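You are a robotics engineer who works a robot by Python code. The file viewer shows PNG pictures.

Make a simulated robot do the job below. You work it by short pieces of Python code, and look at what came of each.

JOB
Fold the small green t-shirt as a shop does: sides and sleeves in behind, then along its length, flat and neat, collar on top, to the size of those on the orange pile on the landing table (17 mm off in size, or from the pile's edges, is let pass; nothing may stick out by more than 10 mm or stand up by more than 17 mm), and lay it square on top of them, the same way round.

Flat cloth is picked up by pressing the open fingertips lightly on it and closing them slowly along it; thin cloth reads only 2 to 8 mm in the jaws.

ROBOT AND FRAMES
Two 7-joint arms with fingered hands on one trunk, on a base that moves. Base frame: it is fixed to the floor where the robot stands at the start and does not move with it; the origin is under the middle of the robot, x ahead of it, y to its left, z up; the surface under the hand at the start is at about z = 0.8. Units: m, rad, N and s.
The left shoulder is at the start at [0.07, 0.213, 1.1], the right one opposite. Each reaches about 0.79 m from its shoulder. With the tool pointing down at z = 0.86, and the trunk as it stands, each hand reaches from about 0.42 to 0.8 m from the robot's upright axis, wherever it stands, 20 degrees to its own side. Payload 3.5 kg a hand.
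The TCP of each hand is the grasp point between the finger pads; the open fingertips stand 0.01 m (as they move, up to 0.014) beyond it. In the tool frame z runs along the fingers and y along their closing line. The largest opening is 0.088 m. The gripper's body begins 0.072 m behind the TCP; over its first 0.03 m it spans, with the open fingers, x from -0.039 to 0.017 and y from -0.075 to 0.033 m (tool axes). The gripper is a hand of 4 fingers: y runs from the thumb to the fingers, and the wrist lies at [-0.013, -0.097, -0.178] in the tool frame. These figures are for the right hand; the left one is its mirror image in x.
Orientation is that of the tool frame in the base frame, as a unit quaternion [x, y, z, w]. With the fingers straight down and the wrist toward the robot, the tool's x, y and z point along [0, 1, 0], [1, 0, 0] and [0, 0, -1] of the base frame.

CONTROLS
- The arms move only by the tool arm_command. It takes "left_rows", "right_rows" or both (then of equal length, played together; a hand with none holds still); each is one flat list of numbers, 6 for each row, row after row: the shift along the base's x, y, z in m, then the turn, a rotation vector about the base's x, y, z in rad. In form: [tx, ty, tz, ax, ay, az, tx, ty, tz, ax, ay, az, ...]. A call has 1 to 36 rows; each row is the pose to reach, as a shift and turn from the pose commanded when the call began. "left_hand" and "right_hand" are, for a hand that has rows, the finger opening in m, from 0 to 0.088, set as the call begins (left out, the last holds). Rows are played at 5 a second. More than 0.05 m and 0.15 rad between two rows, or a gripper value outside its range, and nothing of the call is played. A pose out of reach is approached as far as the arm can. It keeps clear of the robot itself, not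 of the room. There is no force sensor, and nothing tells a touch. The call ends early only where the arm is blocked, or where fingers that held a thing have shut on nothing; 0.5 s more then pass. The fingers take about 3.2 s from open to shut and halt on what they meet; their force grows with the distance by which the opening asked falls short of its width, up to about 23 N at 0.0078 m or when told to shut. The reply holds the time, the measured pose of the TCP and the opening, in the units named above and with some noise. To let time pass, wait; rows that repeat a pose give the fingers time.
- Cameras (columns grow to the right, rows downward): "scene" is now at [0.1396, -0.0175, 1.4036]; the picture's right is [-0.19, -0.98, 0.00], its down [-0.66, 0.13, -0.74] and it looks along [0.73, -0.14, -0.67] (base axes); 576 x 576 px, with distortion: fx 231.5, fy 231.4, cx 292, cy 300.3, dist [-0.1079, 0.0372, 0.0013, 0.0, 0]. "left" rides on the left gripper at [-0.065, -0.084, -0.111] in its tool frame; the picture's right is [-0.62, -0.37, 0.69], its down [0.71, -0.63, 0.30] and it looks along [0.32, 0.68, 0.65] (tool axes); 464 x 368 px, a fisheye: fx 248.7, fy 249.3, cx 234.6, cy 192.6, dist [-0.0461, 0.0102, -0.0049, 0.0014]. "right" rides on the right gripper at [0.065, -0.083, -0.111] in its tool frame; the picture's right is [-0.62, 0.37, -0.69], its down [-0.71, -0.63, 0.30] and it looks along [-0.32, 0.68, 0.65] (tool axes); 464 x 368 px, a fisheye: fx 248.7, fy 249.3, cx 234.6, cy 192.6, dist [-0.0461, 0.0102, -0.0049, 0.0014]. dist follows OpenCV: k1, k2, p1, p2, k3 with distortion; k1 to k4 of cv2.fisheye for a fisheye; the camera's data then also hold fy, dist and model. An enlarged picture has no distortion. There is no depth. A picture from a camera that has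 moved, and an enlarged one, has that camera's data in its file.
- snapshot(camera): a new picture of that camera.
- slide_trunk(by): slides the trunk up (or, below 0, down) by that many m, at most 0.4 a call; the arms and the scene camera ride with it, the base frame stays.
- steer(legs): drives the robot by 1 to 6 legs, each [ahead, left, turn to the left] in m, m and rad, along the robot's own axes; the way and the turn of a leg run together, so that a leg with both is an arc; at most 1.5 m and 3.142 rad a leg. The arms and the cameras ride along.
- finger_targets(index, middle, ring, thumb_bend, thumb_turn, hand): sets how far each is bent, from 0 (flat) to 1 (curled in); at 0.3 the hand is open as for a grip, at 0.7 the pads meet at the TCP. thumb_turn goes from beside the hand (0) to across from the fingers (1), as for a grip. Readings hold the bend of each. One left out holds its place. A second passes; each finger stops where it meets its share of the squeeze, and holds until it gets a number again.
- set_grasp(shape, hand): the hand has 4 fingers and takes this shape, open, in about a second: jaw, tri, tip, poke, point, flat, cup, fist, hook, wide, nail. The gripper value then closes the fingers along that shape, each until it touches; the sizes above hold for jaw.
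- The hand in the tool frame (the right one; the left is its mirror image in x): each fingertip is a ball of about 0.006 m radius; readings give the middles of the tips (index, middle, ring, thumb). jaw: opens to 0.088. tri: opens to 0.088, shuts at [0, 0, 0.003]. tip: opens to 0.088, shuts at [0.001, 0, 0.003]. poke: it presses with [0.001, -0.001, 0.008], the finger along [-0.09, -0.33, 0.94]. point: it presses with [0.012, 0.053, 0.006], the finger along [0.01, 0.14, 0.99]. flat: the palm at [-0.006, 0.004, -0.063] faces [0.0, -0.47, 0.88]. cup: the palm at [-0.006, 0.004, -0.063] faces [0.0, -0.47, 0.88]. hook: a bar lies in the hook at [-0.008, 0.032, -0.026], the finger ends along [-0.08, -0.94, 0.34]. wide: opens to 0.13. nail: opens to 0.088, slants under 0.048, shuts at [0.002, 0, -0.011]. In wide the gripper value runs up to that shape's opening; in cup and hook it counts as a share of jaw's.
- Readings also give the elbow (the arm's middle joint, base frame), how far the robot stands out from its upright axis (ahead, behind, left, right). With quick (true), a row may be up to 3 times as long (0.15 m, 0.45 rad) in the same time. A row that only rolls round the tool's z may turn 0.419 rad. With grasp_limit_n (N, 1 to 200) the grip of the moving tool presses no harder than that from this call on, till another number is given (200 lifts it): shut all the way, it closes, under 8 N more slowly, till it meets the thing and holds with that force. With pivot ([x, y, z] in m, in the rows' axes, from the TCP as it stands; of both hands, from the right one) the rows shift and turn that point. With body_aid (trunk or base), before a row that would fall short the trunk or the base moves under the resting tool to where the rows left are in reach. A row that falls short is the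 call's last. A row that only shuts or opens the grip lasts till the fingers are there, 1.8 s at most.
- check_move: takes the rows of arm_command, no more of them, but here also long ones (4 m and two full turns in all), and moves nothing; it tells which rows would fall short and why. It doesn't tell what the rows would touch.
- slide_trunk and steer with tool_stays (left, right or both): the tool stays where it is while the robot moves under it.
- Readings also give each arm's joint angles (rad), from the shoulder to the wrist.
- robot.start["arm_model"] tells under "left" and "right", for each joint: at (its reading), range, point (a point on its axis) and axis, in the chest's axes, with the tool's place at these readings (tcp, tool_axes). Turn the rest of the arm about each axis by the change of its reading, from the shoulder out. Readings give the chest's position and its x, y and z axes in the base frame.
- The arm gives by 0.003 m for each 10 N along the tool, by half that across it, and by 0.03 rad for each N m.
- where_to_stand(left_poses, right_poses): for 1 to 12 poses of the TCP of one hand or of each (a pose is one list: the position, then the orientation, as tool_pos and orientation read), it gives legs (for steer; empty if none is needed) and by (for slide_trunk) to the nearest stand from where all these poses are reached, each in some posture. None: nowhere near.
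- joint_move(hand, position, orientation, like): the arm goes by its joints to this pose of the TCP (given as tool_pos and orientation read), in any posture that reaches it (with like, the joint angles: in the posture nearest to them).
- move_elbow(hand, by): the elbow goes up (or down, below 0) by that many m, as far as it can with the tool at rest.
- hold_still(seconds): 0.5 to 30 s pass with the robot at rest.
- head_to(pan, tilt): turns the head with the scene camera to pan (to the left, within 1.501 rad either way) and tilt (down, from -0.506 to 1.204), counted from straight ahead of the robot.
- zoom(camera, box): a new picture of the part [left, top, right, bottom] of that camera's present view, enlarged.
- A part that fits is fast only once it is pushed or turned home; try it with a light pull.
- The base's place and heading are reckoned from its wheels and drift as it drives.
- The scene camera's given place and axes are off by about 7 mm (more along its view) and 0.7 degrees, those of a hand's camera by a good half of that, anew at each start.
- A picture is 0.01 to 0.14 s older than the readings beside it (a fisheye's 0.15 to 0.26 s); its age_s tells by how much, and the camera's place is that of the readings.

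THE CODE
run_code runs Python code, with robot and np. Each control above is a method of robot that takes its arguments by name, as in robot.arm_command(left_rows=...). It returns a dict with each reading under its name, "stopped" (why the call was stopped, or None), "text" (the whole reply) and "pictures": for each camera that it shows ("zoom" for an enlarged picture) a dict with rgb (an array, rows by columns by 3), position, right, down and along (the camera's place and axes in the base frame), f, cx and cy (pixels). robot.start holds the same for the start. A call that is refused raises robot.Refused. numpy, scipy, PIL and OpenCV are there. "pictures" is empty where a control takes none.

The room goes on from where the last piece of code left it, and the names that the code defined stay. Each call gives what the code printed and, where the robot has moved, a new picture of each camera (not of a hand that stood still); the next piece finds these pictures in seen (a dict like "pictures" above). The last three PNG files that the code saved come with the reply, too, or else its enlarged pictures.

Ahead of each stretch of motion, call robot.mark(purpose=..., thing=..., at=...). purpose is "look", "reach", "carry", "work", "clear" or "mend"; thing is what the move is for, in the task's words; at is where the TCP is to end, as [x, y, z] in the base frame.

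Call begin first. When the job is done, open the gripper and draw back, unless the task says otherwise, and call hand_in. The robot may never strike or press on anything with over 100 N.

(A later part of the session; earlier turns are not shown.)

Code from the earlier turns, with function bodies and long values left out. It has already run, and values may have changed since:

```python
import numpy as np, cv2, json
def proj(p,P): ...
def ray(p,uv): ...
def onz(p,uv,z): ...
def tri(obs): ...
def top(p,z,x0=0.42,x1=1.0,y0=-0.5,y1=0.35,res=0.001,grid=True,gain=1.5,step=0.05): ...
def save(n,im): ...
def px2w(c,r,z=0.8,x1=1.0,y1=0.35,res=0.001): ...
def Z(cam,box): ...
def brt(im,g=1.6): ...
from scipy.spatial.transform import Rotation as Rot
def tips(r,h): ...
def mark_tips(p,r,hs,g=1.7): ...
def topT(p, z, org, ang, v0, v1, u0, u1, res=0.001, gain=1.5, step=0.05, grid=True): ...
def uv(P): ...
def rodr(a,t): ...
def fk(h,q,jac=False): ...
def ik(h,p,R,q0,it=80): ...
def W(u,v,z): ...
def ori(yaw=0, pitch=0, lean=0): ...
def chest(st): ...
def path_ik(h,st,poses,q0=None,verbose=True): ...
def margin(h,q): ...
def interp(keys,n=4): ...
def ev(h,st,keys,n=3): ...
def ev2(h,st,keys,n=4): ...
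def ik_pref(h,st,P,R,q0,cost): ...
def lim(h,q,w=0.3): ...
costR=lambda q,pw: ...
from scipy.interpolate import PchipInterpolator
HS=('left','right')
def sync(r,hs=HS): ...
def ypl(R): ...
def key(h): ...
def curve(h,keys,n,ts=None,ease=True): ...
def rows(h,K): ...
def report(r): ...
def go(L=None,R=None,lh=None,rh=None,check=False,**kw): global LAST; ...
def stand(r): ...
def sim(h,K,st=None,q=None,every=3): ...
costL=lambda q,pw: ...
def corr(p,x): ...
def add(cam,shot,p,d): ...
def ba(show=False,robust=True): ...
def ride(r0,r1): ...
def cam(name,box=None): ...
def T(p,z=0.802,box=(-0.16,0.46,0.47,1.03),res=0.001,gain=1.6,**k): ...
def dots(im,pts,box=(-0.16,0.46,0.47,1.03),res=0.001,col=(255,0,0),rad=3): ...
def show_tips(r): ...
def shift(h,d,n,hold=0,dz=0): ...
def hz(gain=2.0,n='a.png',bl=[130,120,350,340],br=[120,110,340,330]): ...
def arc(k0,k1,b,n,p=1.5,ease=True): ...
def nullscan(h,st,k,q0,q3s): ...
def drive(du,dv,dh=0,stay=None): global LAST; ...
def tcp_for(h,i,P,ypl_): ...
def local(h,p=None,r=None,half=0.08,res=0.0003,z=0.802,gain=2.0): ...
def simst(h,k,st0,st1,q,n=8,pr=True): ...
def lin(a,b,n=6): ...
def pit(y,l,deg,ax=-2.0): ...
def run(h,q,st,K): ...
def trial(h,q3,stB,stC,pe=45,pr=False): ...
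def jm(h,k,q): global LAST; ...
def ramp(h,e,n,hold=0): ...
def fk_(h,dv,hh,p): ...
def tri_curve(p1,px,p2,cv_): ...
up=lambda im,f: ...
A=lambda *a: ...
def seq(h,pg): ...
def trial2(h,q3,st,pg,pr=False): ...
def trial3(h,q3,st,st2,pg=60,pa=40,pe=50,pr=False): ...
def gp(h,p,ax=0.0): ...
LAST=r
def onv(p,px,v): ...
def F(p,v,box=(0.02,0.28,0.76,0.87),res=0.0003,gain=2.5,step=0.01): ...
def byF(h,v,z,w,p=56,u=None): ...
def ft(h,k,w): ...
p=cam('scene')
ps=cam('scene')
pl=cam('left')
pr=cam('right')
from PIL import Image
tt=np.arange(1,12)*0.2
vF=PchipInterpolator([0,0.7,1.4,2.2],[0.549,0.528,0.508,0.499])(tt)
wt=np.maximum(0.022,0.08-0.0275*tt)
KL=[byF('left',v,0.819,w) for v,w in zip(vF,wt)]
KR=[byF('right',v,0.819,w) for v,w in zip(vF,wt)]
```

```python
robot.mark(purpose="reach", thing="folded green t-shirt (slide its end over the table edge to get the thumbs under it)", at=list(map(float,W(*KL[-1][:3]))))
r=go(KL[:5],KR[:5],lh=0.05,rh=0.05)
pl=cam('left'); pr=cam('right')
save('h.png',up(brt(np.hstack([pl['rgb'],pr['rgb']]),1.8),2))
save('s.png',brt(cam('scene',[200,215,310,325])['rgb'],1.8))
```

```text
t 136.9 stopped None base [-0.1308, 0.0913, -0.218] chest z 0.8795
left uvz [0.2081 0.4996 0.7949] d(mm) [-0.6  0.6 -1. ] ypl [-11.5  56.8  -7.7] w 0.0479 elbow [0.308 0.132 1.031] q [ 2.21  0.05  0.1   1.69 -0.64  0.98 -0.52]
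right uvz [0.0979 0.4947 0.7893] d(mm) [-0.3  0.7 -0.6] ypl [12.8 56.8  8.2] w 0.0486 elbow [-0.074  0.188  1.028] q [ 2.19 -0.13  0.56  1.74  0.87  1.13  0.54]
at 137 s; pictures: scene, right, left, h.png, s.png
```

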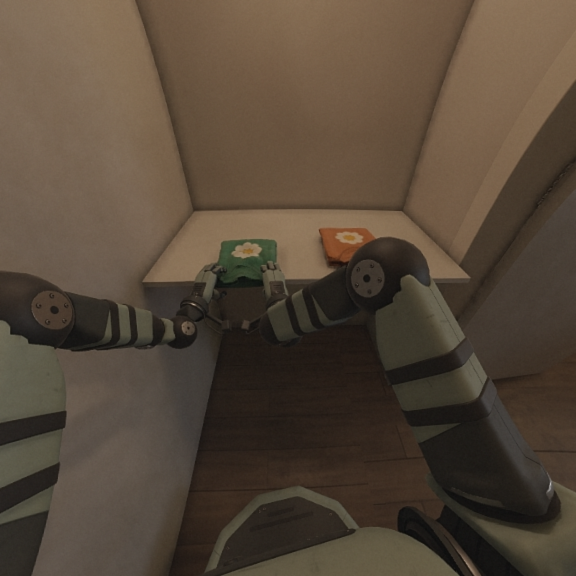

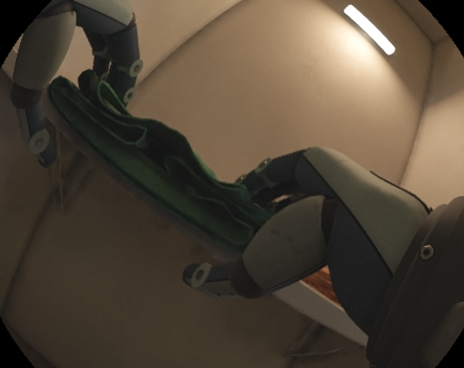

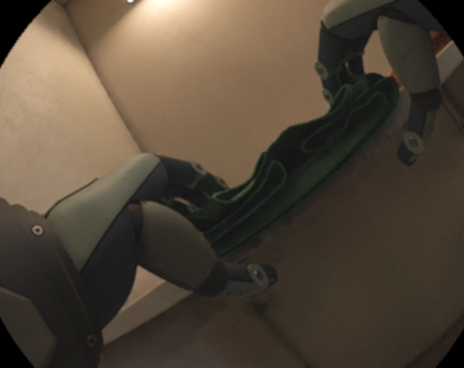

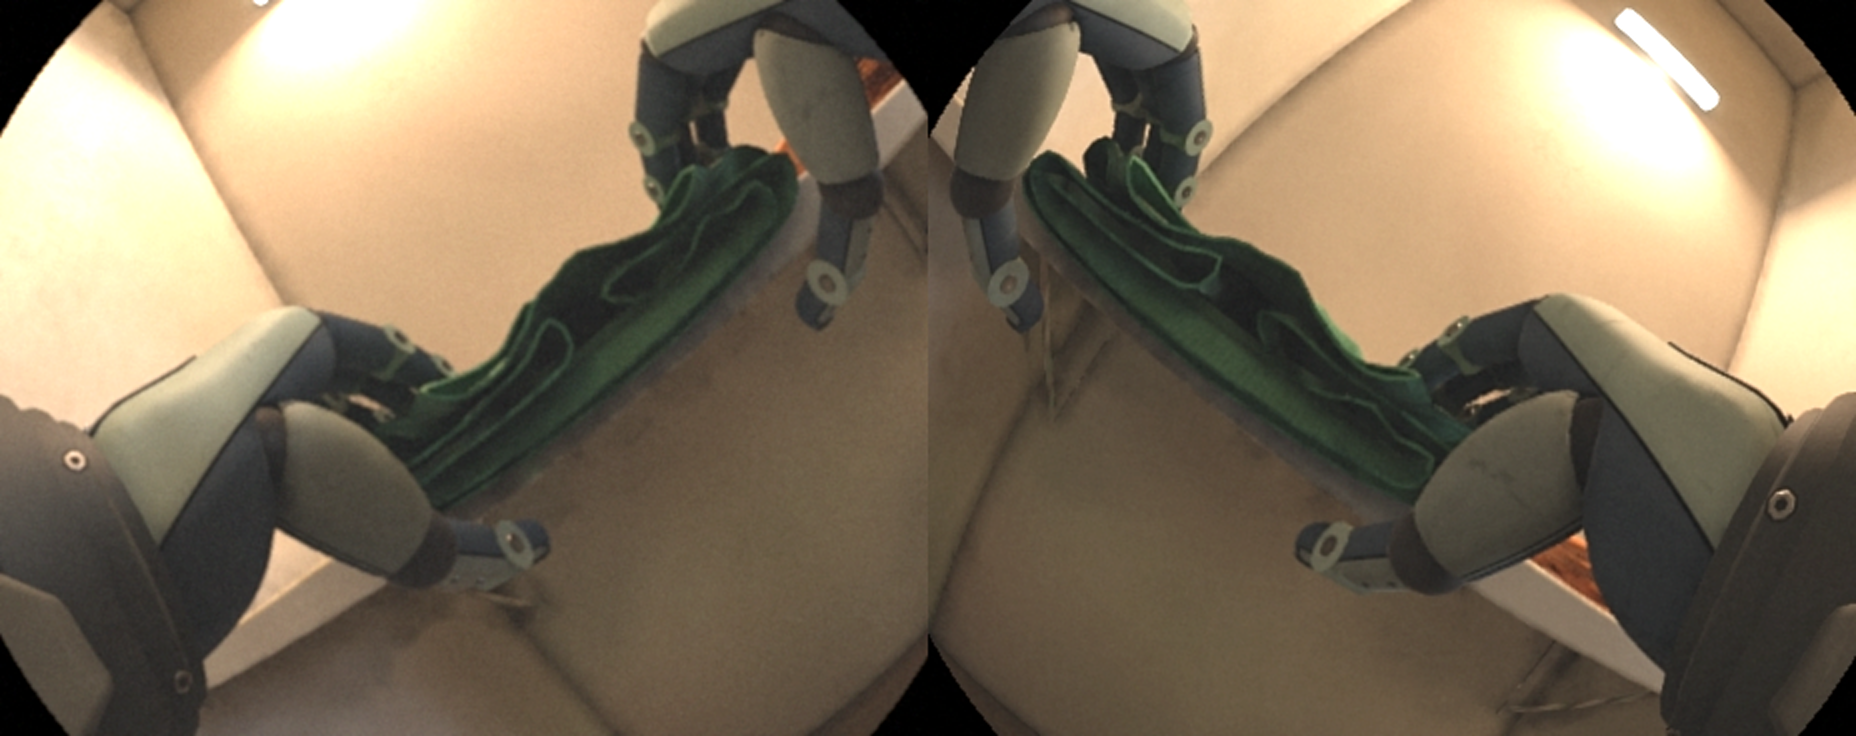

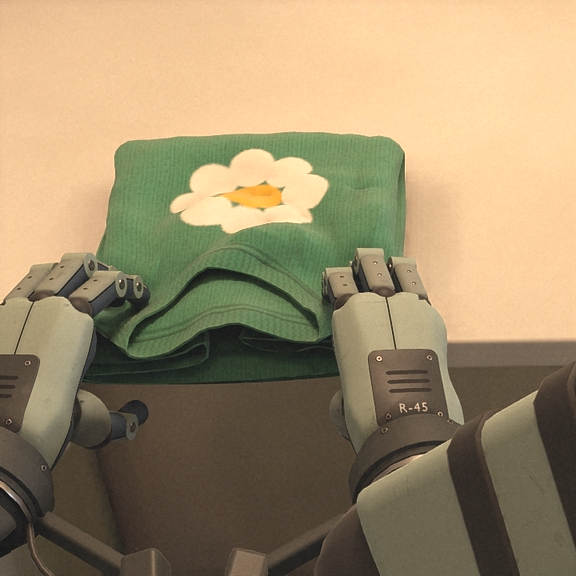

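```python
ps=cam('scene',[200,215,310,325])
ims=[]
for v in (0.465,0.472):
    ims.append(np.hstack([F(pl,v,box=(0.04,0.27,0.75,0.86),res=0.0003),F(pr,v,box=(0.04,0.27,0.75,0.86),res=0.0003)]))
save('f.png',np.vstack(ims))
save('t.png',T(ps,0.82,box=(0.02,0.29,0.43,0.73),res=0.0004,step=0.02))
for h in HS: print(h,uv(tips(LAST,h)).round(3))
```

```text
left [[0.203 0.518 0.82 ]
 [0.216 0.523 0.817]
 [0.23  0.521 0.817]
 [0.207 0.485 0.77 ]]
right [[0.104 0.514 0.814]
 [0.09  0.517 0.812]
 [0.076 0.516 0.811]
 [0.099 0.48  0.764]]
at 137 s; pictures: f.png, t.png
```

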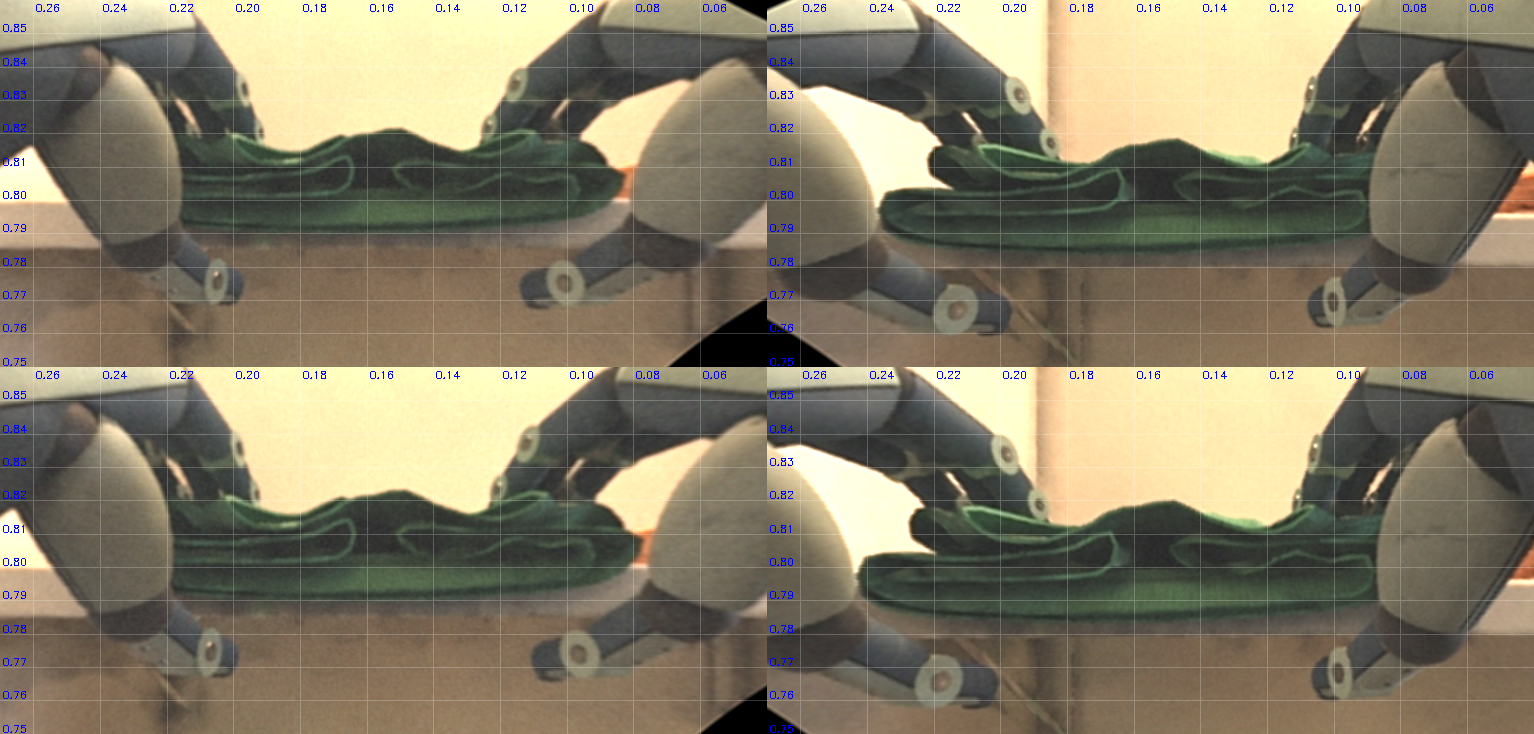

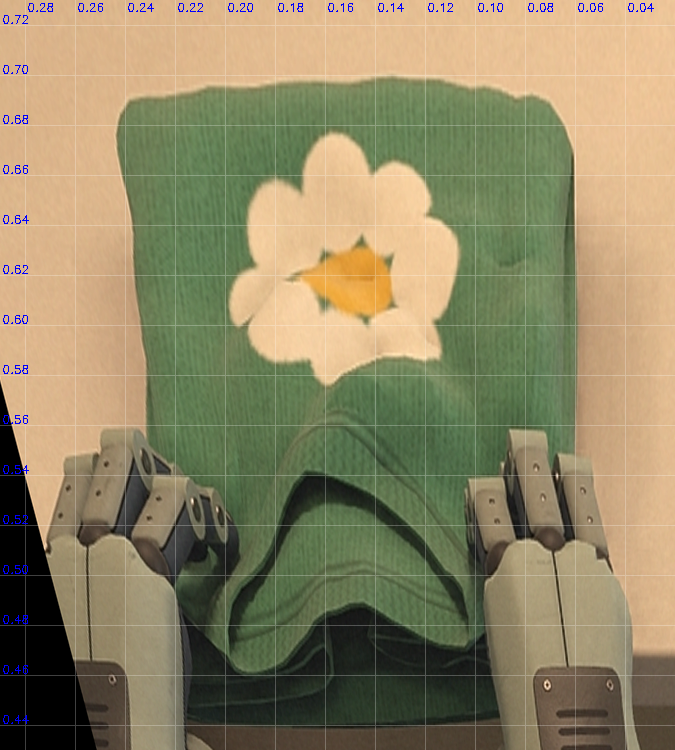

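```python
tt=np.arange(1,6)*0.2
vF=PchipInterpolator([0,0.4,1.0],[0.518,0.507,0.499])(tt)
wt=np.maximum(0.023,0.048-0.0275*tt)
KL=[byF('left',v,0.819,w) for v,w in zip(vF,wt)]; KR=[byF('right',v,0.819,w) for v,w in zip(vF,wt)]
for k,w in zip(KL,wt): print(round(w,3),ft('left',k,w))
r=go(KL,KR,lh=0.024,rh=0.024)
pl=cam('left'); pr=cam('right')
save('h.png',up(brt(np.hstack([pl['rgb'],pr['rgb']]),1.8),2))
save('s.png',brt(cam('scene',[200,215,310,325])['rgb'],1.8))
for h in HS: print(h,uv(tips(LAST,h)).round(3))
```

```text
0.042 [array([0.208, 0.512, 0.819]), array([0.208, 0.481, 0.774])]
0.037 [array([0.208, 0.507, 0.819]), array([0.208, 0.48 , 0.778])]
0.032 [array([0.208, 0.504, 0.819]), array([0.208, 0.479, 0.783])]
0.026 [array([0.208, 0.501, 0.819]), array([0.208, 0.479, 0.787])]
0.023 [array([0.208, 0.499, 0.819]), array([0.208, 0.479, 0.79 ])]
t 138.7 stopped None base [-0.1308, 0.0913, -0.218] chest z 0.8795
left uvz [0.2089 0.4885 0.8082] d(mm) [0.2 0.7 0.1] ypl [-11.5  56.8  -7.8] w 0.0177 elbow [0.307 0.123 1.045] q [ 2.26  0.06  0.09  1.76 -0.66  0.99 -0.53]
right uvz [0.0985 0.4825 0.8021] d(mm) [ 0.3 -0.3 -0. ] ypl [12.7 56.8  8.1] w 0.0173 elbow [-0.081  0.186  1.036] q [ 2.22 -0.1   0.62  1.78  0.96  1.14  0.56]
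left [[0.203 0.497 0.818]
 [0.217 0.5   0.818]
 [0.231 0.501 0.815]
 [0.208 0.483 0.801]]
right [[0.105 0.49  0.811]
 [0.09  0.495 0.811]
 [0.077 0.495 0.808]
 [0.099 0.479 0.797]]
at 139 s; pictures: scene, right, left, h.png, s.png
```

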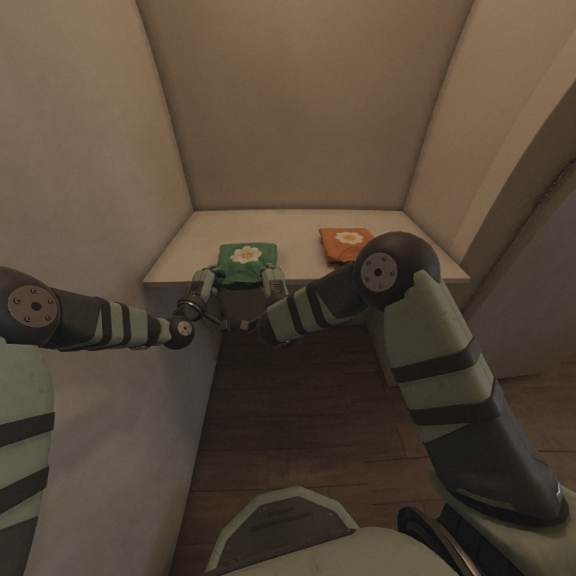

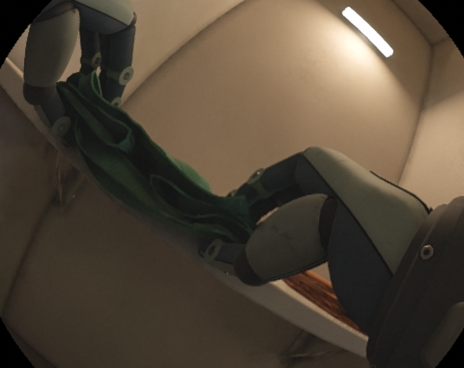

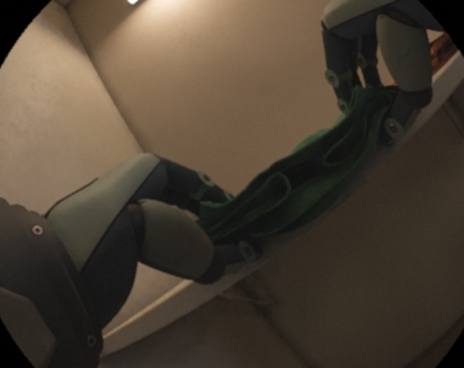

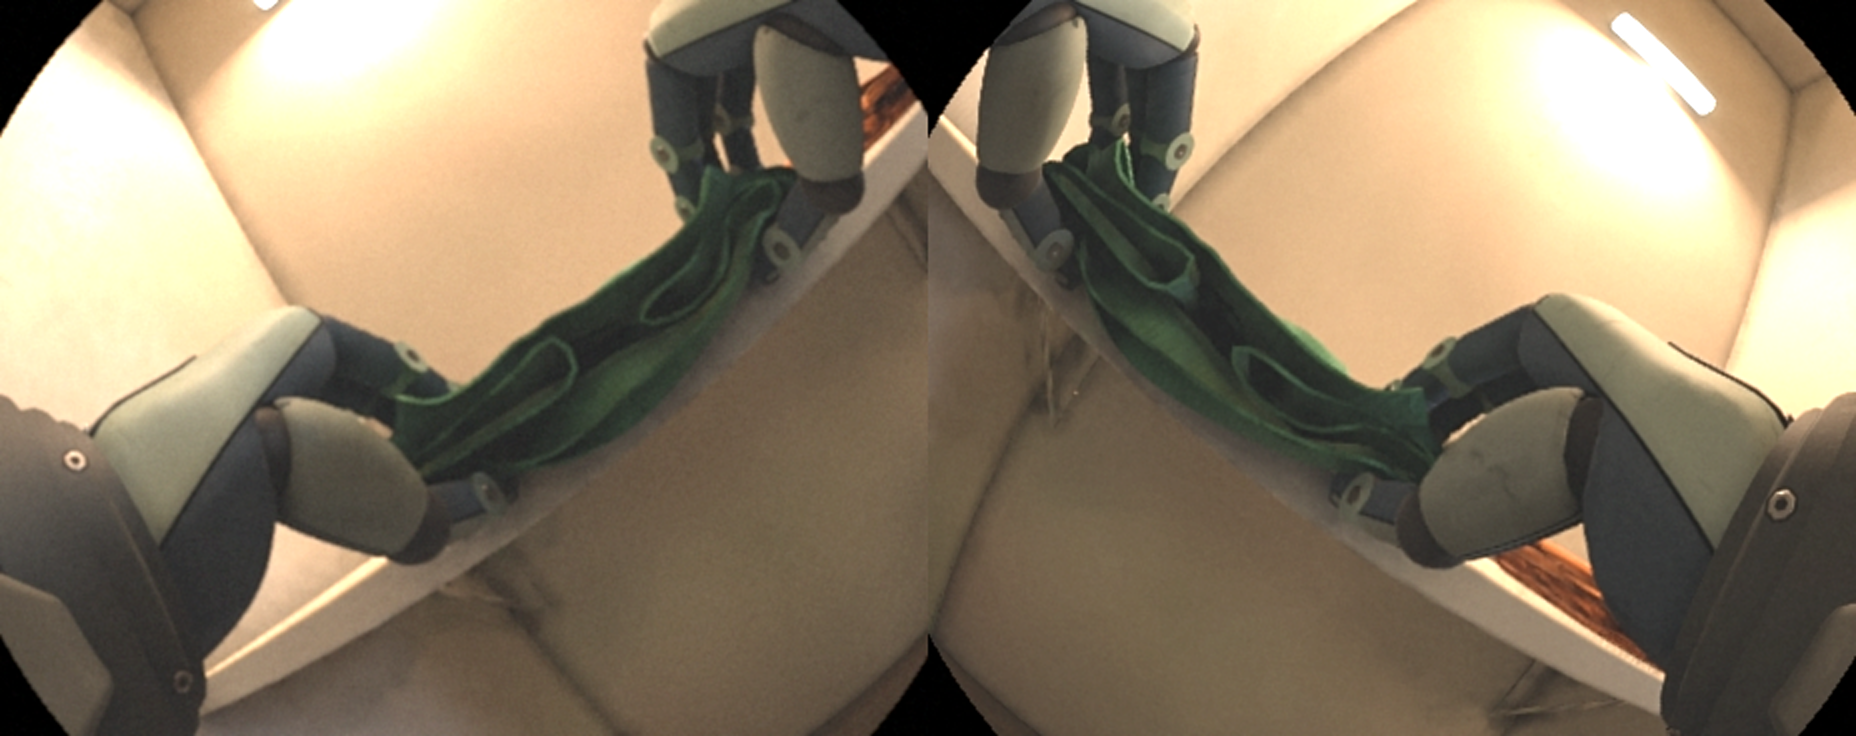

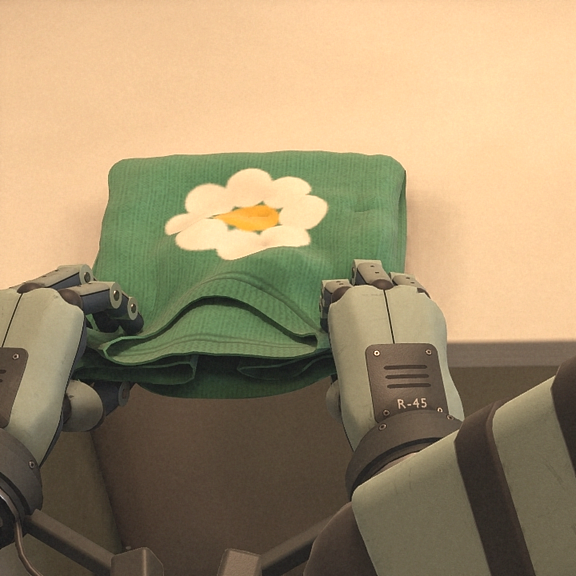

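```python
KL=curve('left',[byF('left',0.492,0.820,0.006)],5); KR=curve('right',[byF('right',0.492,0.820,0.006)],5)
print(KL[-1],KR[-1],key('left'))
r=go(KL,KR,lh=0.0,rh=0.0,grasp_limit_n=9)
pl=cam('left'); pr=cam('right')
save('h.png',up(brt(np.hstack([pl['rgb'],pr['rgb']]),1.8),2))
ps=cam('scene',[200,215,310,325]); save('s.png',brt(ps['rgb'],1.8))
for h in HS: print(h,uv(tips(LAST,h)).round(3))
print(r['text'][:1500])
```

```text
[  0.20872577   0.48555403   0.81616641 -11.67869485  56.79634679  -7.77486948] [ 0.09822354  0.4805649   0.81015908 12.5243155  56.91474304  8.32163128] [  0.20872577   0.48780089   0.80811959 -11.67869485  56.79634679  -7.77486948]
t 140.6 stopped None base [-0.1308, 0.0913, -0.218] chest z 0.8795
left uvz [0.2087 0.4864 0.8157] d(mm) [-0.1  0.8 -0.5] ypl [-11.5  56.7  -7.8] w 0.0109 elbow [0.308 0.117 1.052] q [ 2.29  0.07  0.1   1.77 -0.64  0.98 -0.52]
right uvz [0.0983 0.4812 0.8093] d(mm) [ 0.1  0.6 -0.9] ypl [12.8 56.7  8.1] w 0.0122 elbow [-0.083  0.182  1.042] q [ 2.24 -0.1   0.63  1.8   0.96  1.12  0.56]
left [[0.203 0.495 0.825]
 [0.218 0.497 0.823]
 [0.232 0.495 0.817]
 [0.207 0.483 0.81 ]]
right [[0.104 0.489 0.818]
 [0.091 0.492 0.815]
 [0.077 0.491 0.812]
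 [0.099 0.477 0.804]]
time_s: 140.6
left_tool_pos: [0.529, 0.0159, 0.8157]
left_orientation: [0.756, 0.447, 0.173, 0.445]
left_grip_width: 0.0109
left_shape: jaw
left_bend: [0.65, 0.66, 0.69, 0.66, 1.0]
left_fingertips: [[-0.0052, 0.0123, 0.0031], [0.0098, 0.0117, 0.0028], [0.024, 0.0066, 0.0008], [-0.0017, -0.007, 0.0005]]
left_joint angles: [2.292, 0.066, 0.098, 1.773, -0.641, 0.981, -0.52]
left_elbow: [0.222, 0.244, 1.0519]
right_tool_pos: [0.4837, -0.0849, 0.8093]
right_orientation: [0.688, 0.546, 0.356, 0.319]
right_grip_width: 0.0122
right_shape: jaw
right_bend: [0.66, 0.66, 0.68, 0.65, 1.0]
right_fingertips: [[0.0051, 0.0114, 0.0033], [-0.0084, 0.0101, 0.0036], [-0.0226, 0.0077, 0.0011], [0.0014, -0.0068, -0.0006]]
right_joint angles: [2.244, -0.096, 0.632, 1.798, 0.958, 1.122, 0.562]
right_elbow: [0.1392, -0.144, 1.0421]
left joints allow a turn about the tool's z of: [3.142, -1.047]
right joints allow a turn about the tool's z of: [4.189, -0.175]
trunk travel left (down, up): [-0.442, 0.398]
robot x, y, heading: [-0.1308, 0.0913, -0.218]
stands out: [0.68, 0.26, 0.28, 0.27]
chest position: [-0.1289, 0.0868, 0.8795]
chest axes: [[0.9763, -0.2165, -0.0018], [0.2165, 0.9763, -0.0002], [0.0018, -0.0002, 1.0]]
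head pan, tilt: [-0.192, 0.738]
at 141 s; pictures: scene, right, left, h.png, s.png
```

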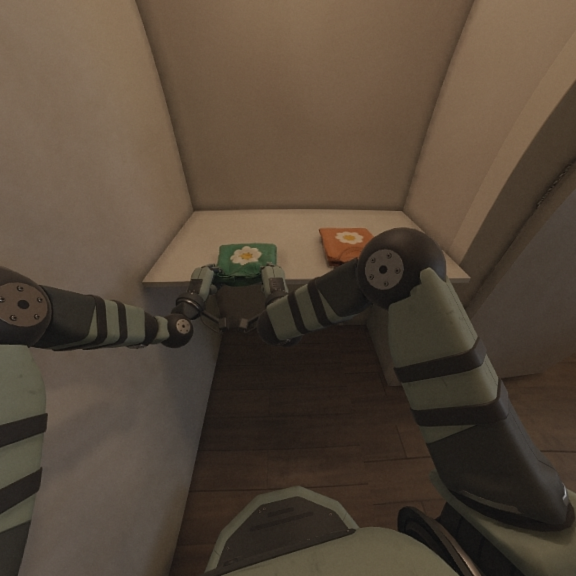

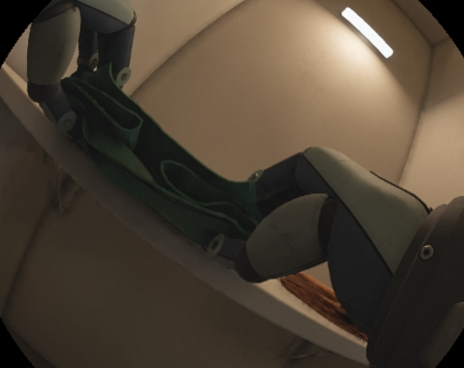

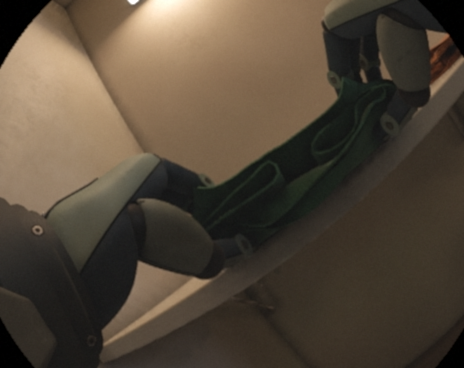

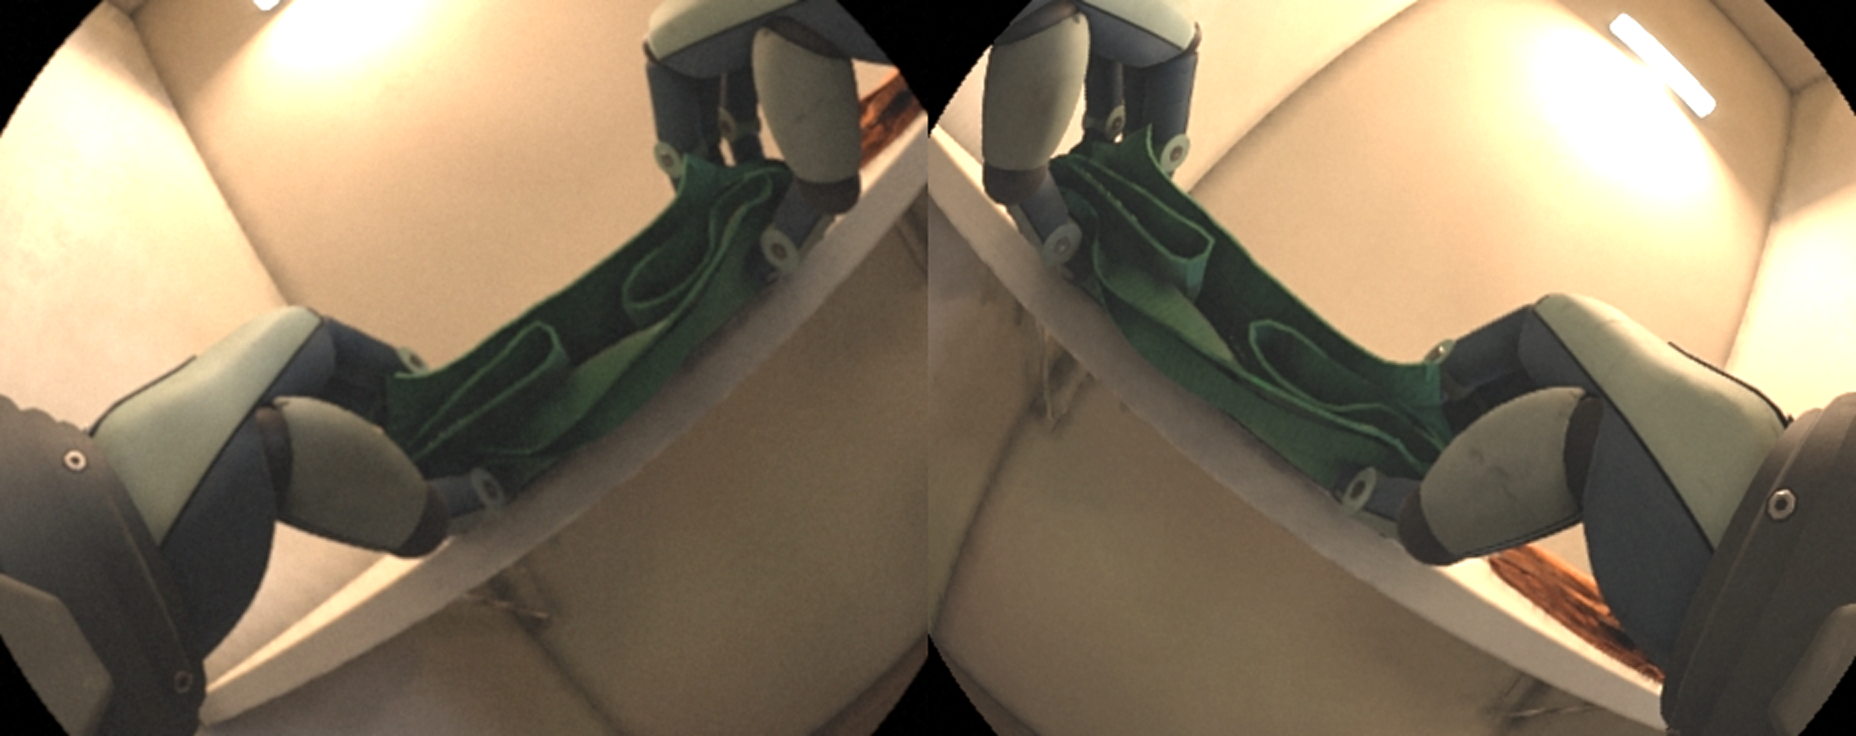

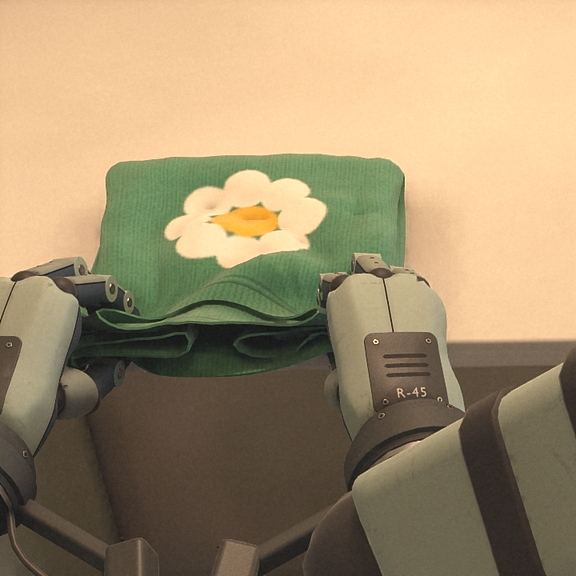

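```python
k0={h:key(h) for h in HS}
def pair(v,z,p=56,du=0.0,yaw=0.0,sp=0.0):
    out=[]
    for h in HS:
        o=gp(h,p); d=k0[h][:3]-(k0['left'][:3]+k0['right'][:3])/2
        d=d+np.array([sp/2 if h=='left' else -sp/2,0,0])
        a=np.radians(yaw)
        Pw=W(*((k0['left'][0]+k0['right'][0])/2+du,v,z))+Rot.from_euler('z',a).apply(W(*d)-W(0,0,0))
        Rw=Rot.from_euler('z',a).as_matrix()@ori(*o)
        out.append(list(uv(Pw))+list(ypl(Rw)))
    return out
print(HS,(k0['left']+k0['right'])/2)
ks=[pair(0.505,0.875),pair(0.555,0.96),pair(0.595,1.05)]
KL=curve('left',[k[0] for k in ks],15); KR=curve('right',[k[1] for k in ks],15)
qL=sim('left',KL); qR=sim('right',KR)
go(KL,KR,check=True)
st2=(-0.285,-0.015,9.0,0.88)
ks2=[pair(0.735,1.05,du=-0.325),pair(0.785,1.03,du=-0.33),pair(0.785,1.0,du=-0.33),pair(0.74,0.99,du=-0.33),pair(0.69,0.94,du=-0.33),pair(0.64,0.89,du=-0.33),pair(0.59,0.848,du=-0.33,p=52),pair(0.56,0.84,du=-0.33,p=52),pair(0.53,0.84,du=-0.33,p=52)]
sim('left',[k[0] for k in ks2],st=st2,q=qL,every=1); sim('right',[k[1] for k in ks2],st=st2,q=qR,every=1)
```

```text
('left', 'right') [ 0.15347465  0.48305946  0.81316274  0.42281032 56.85554491  0.2733809 ]
l 0 [  0.209   0.488   0.824 -11.679  56.796  -7.775] e 0.0 q [ 2.3   0.07  0.13  1.75 -0.58  0.95 -0.49] elb [0.31 0.11 1.05] j5 [0.31 0.26 0.88]
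l 3 [  0.209   0.503   0.866 -11.679  56.796  -7.775] e 0.0 q [ 2.38  0.11  0.2   1.7  -0.43  0.83 -0.4 ] elb [0.32 0.1  1.07] j5 [0.3  0.26 0.92]
l 6 [  0.209   0.534   0.924 -11.679  56.796  -7.775] e 0.0 q [ 2.42  0.11  0.27  1.52 -0.28  0.63 -0.28] elb [0.32 0.09 1.08] j5 [0.29 0.28 0.97]
l 9 [  0.209   0.569   0.985 -11.679  56.796  -7.775] e 0.0 q [ 2.4   0.08  0.31  1.26 -0.2   0.4  -0.2 ] elb [0.31 0.09 1.08] j5 [0.29 0.31 1.02]
l 12 [  0.209   0.59    1.035 -11.679  56.796  -7.775] e 0.0 q [ 2.36  0.04  0.34  1.   -0.15  0.2  -0.15] elb [0.3  0.1  1.07] j5 [0.28 0.33 1.06]
l 14 [  0.209   0.597   1.053 -11.679  56.796  -7.775] e 0.0 q [ 2.33  0.03  0.34  0.88 -0.14  0.12 -0.14] elb [0.29 0.11 1.06] j5 [0.28 0.33 1.07]
r 0 [ 0.098  0.483  0.818 12.524 56.915  8.322] e 0.0 q [ 2.27 -0.1   0.6   1.79  0.89  1.09  0.53] elb [-0.08  0.17  1.05] j5 [0.06 0.25 0.89]
r 3 [ 0.098  0.498  0.86  12.524 56.915  8.322] e 0.0 q [ 2.4  -0.1   0.54  1.76  0.72  0.97  0.43] elb [-0.08  0.15  1.08] j5 [0.05 0.26 0.93]
r 6 [ 0.098  0.529  0.918 12.524 56.915  8.322] e 0.0 q [ 2.49 -0.1   0.46  1.63  0.5   0.77  0.27] elb [-0.09  0.14  1.09] j5 [0.03 0.28 0.98]
r 9 [ 0.098  0.564  0.979 12.524 56.915  8.322] e 0.0 q [ 2.5  -0.09  0.41  1.41  0.38  0.55  0.15] elb [-0.09  0.13  1.1 ] j5 [0.03 0.31 1.03]
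r 12 [ 0.098  0.585  1.029 12.524 56.915  8.322] e 0.0 q [ 2.49 -0.1   0.4   1.2   0.33  0.37  0.07] elb [-0.09  0.14  1.1 ] j5 [0.02 0.32 1.06]
r 14 [ 0.098  0.593  1.047 12.524 56.915  8.322] e 0.0 q [ 2.48 -0.1   0.39  1.11  0.32  0.3   0.05] elb [-0.09  0.14  1.09] j5 [0.02 0.33 1.08]
every row is in reach
left fingertips at the last pose, as now bent (base frame): [[0.638, -0.034, 1.061], [0.646, -0.021, 1.059], [0.65, -0.008, 1.054], [0.629, -0.025, 1.046]]
right fingertips at the last pose, as now bent (base frame): [[0.597, -0.123, 1.054], [0.595, -0.137, 1.052], [0.589, -0.15, 1.049], [0.584, -0.123, 1.041]]
l 0 [ -0.116   0.737   1.053 -11.679  56.796  -7.775] e 0.0 q [ 2.33  0.02  0.34  0.89 -0.14  0.12 -0.14] elb [-0.03  0.25  1.06] j5 [-0.04  0.47  1.07]
l 1 [ -0.121   0.787   1.033 -11.679  56.796  -7.775] e 0.006 q [ 1.96 -0.06  0.78  0.28 -0.   -0.15 -0.55] elb [-0.07  0.31  0.95] j5 [-0.06  0.52  1.03]
l 2 [ -0.121   0.787   1.003 -11.679  56.796  -7.775] e 0.0 q [ 1.93 -0.03  0.78  0.35 -0.04 -0.08 -0.56] elb [-0.05  0.3   0.96] j5 [-0.06  0.52  1.01]
l 3 [ -0.121   0.742   0.993 -11.679  56.796  -7.775] e 0.0 q [ 2.17  0.2   0.76  1.01 -0.03  0.25 -0.58] elb [0.01 0.26 1.03] j5 [-0.04  0.48  1.02]
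l 4 [ -0.121   0.692   0.943 -11.679  56.796  -7.775] e 0.0 q [ 2.25  0.33  0.71  1.42 -0.11  0.51 -0.64] elb [0.05 0.24 1.04] j5 [-0.03  0.44  0.98]
l 5 [ -0.121   0.642   0.893 -11.679  56.796  -7.775] e 0.0 q [ 2.27  0.42  0.63  1.71 -0.24  0.72 -0.75] elb [0.08 0.23 1.04] j5 [-0.02  0.4   0.93]
l 6 [ -0.121   0.592   0.851 -11.115  52.835  -8.566] e 0.0 q [ 2.3   0.49  0.57  1.94 -0.28  0.83 -0.81] elb [0.09 0.21 1.04] j5 [-0.01  0.36  0.91]
l 7 [ -0.121   0.562   0.843 -11.115  52.835  -8.566] e 0.0 q [ 2.33  0.52  0.53  2.07 -0.37  0.9  -0.9 ] elb [0.1  0.2  1.04] j5 [-0.01  0.33  0.9 ]
l 8 [ -0.121   0.532   0.843 -11.115  52.835  -8.566] e 0.0 q [ 2.37  0.56  0.49  2.19 -0.44  0.96 -0.98] elb [0.11 0.19 1.05] j5 [-0.01  0.31  0.9 ]
r 0 [-0.227  0.733  1.047 12.524 56.915  8.322] e 0.0 q [ 2.48 -0.09  0.39  1.12  0.31  0.31  0.05] elb [-0.41  0.28  1.09] j5 [-0.3   0.47  1.08]
r 1 [-0.232  0.783  1.027 12.524 56.915  8.322] e 0.0 q [ 2.27 -0.11  0.33  0.81  0.24  0.21 -0.01] elb [-0.4   0.32  1.05] j5 [-0.31  0.52  1.05]
r 2 [-0.232  0.783  0.997 12.524 56.915  8.322] e 0.0 q [ 2.25 -0.1   0.33  0.89  0.23  0.3   0.  ] elb [-0.41  0.32  1.04] j5 [-0.31  0.52  1.03]
r 3 [-0.232  0.738  0.987 12.524 56.915  8.322] e 0.0 q [ 2.42 -0.08  0.37  1.23  0.3   0.47  0.07] elb [-0.42  0.29  1.08] j5 [-0.31  0.48  1.03]
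r 4 [-0.232  0.688  0.937 12.524 56.915  8.322] e 0.0 q [ 2.48 -0.07  0.43  1.55  0.42  0.71  0.19] elb [-0.42  0.28  1.1 ] j5 [-0.3   0.44  0.99]
r 5 [-0.232  0.638  0.887 12.524 56.915  8.322] e 0.0 q [ 2.47 -0.07  0.54  1.79  0.66  0.92  0.37] elb [-0.42  0.28  1.09] j5 [-0.29  0.39  0.95]
r 6 [-0.232  0.588  0.845 11.923 52.959  9.169] e 0.0 q [ 2.41 -0.05  0.69  1.95  1.    0.99  0.61] elb [-0.42  0.29  1.08] j5 [-0.27  0.35  0.93]
r 7 [-0.232  0.558  0.837 11.923 52.959  9.169] e 0.0 q [ 2.38 -0.08  0.78  2.04  1.3   1.01  0.87] elb [-0.41  0.29  1.08] j5 [-0.26  0.32  0.91]
r 8 [-0.232  0.528  0.837 11.923 52.959  9.169] e 0.0 q [ 2.45 -0.23  0.75  2.14  1.44  0.92  1.17] elb [-0.37  0.27  1.08] j5 [-0.25  0.28  0.89]
at 141 s; pictures: scene
```

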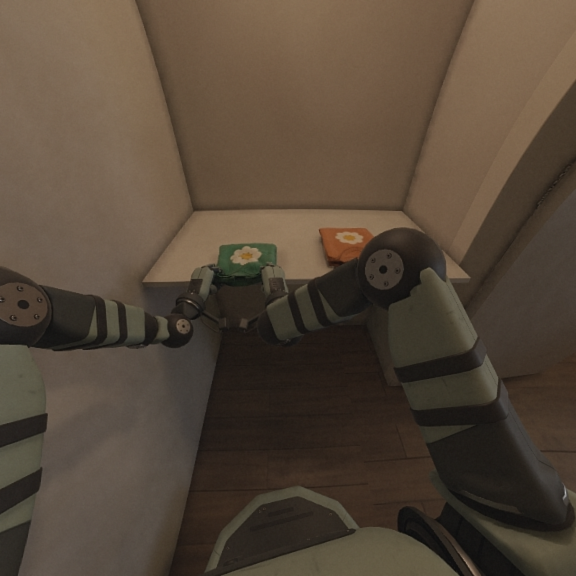

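```python
ks=[pair(0.503,0.875),pair(0.55,0.96),pair(0.585,1.045)]
KL=curve('left',[k[0] for k in ks],15); KR=curve('right',[k[1] for k in ks],15)
robot.mark(purpose="carry", thing="folded green t-shirt (lift it off the table)", at=list(map(float,W(*KR[-1][:3]))))
r=go(KL,KR)
pl=cam('left'); pr=cam('right')
save('h.png',up(brt(np.hstack([pl['rgb'],pr['rgb']]),1.8),2))
ps=cam('scene',[170,130,400,360]); save('s.png',up(brt(ps['rgb'],1.8),2))
```

```text
t 144.2 stopped None base [-0.1308, 0.0913, -0.218] chest z 0.8795
left uvz [0.2077 0.5882 1.0468] d(mm) [-1.   0.7 -1.2] ypl [-11.6  56.7  -8.1] w 0.0088 elbow [0.292 0.099 1.078] q [ 2.4   0.04  0.32  1.03 -0.15  0.19 -0.13]
right uvz [0.0985 0.5829 1.0411] d(mm) [ 0.2  0.4 -0.9] ypl [12.5 56.7  8.1] w 0.0105 elbow [-0.099  0.134  1.101] q [ 2.52 -0.09  0.44  1.2   0.36  0.35  0.05]
at 145 s; pictures: scene, right, left, h.png, s.png
```

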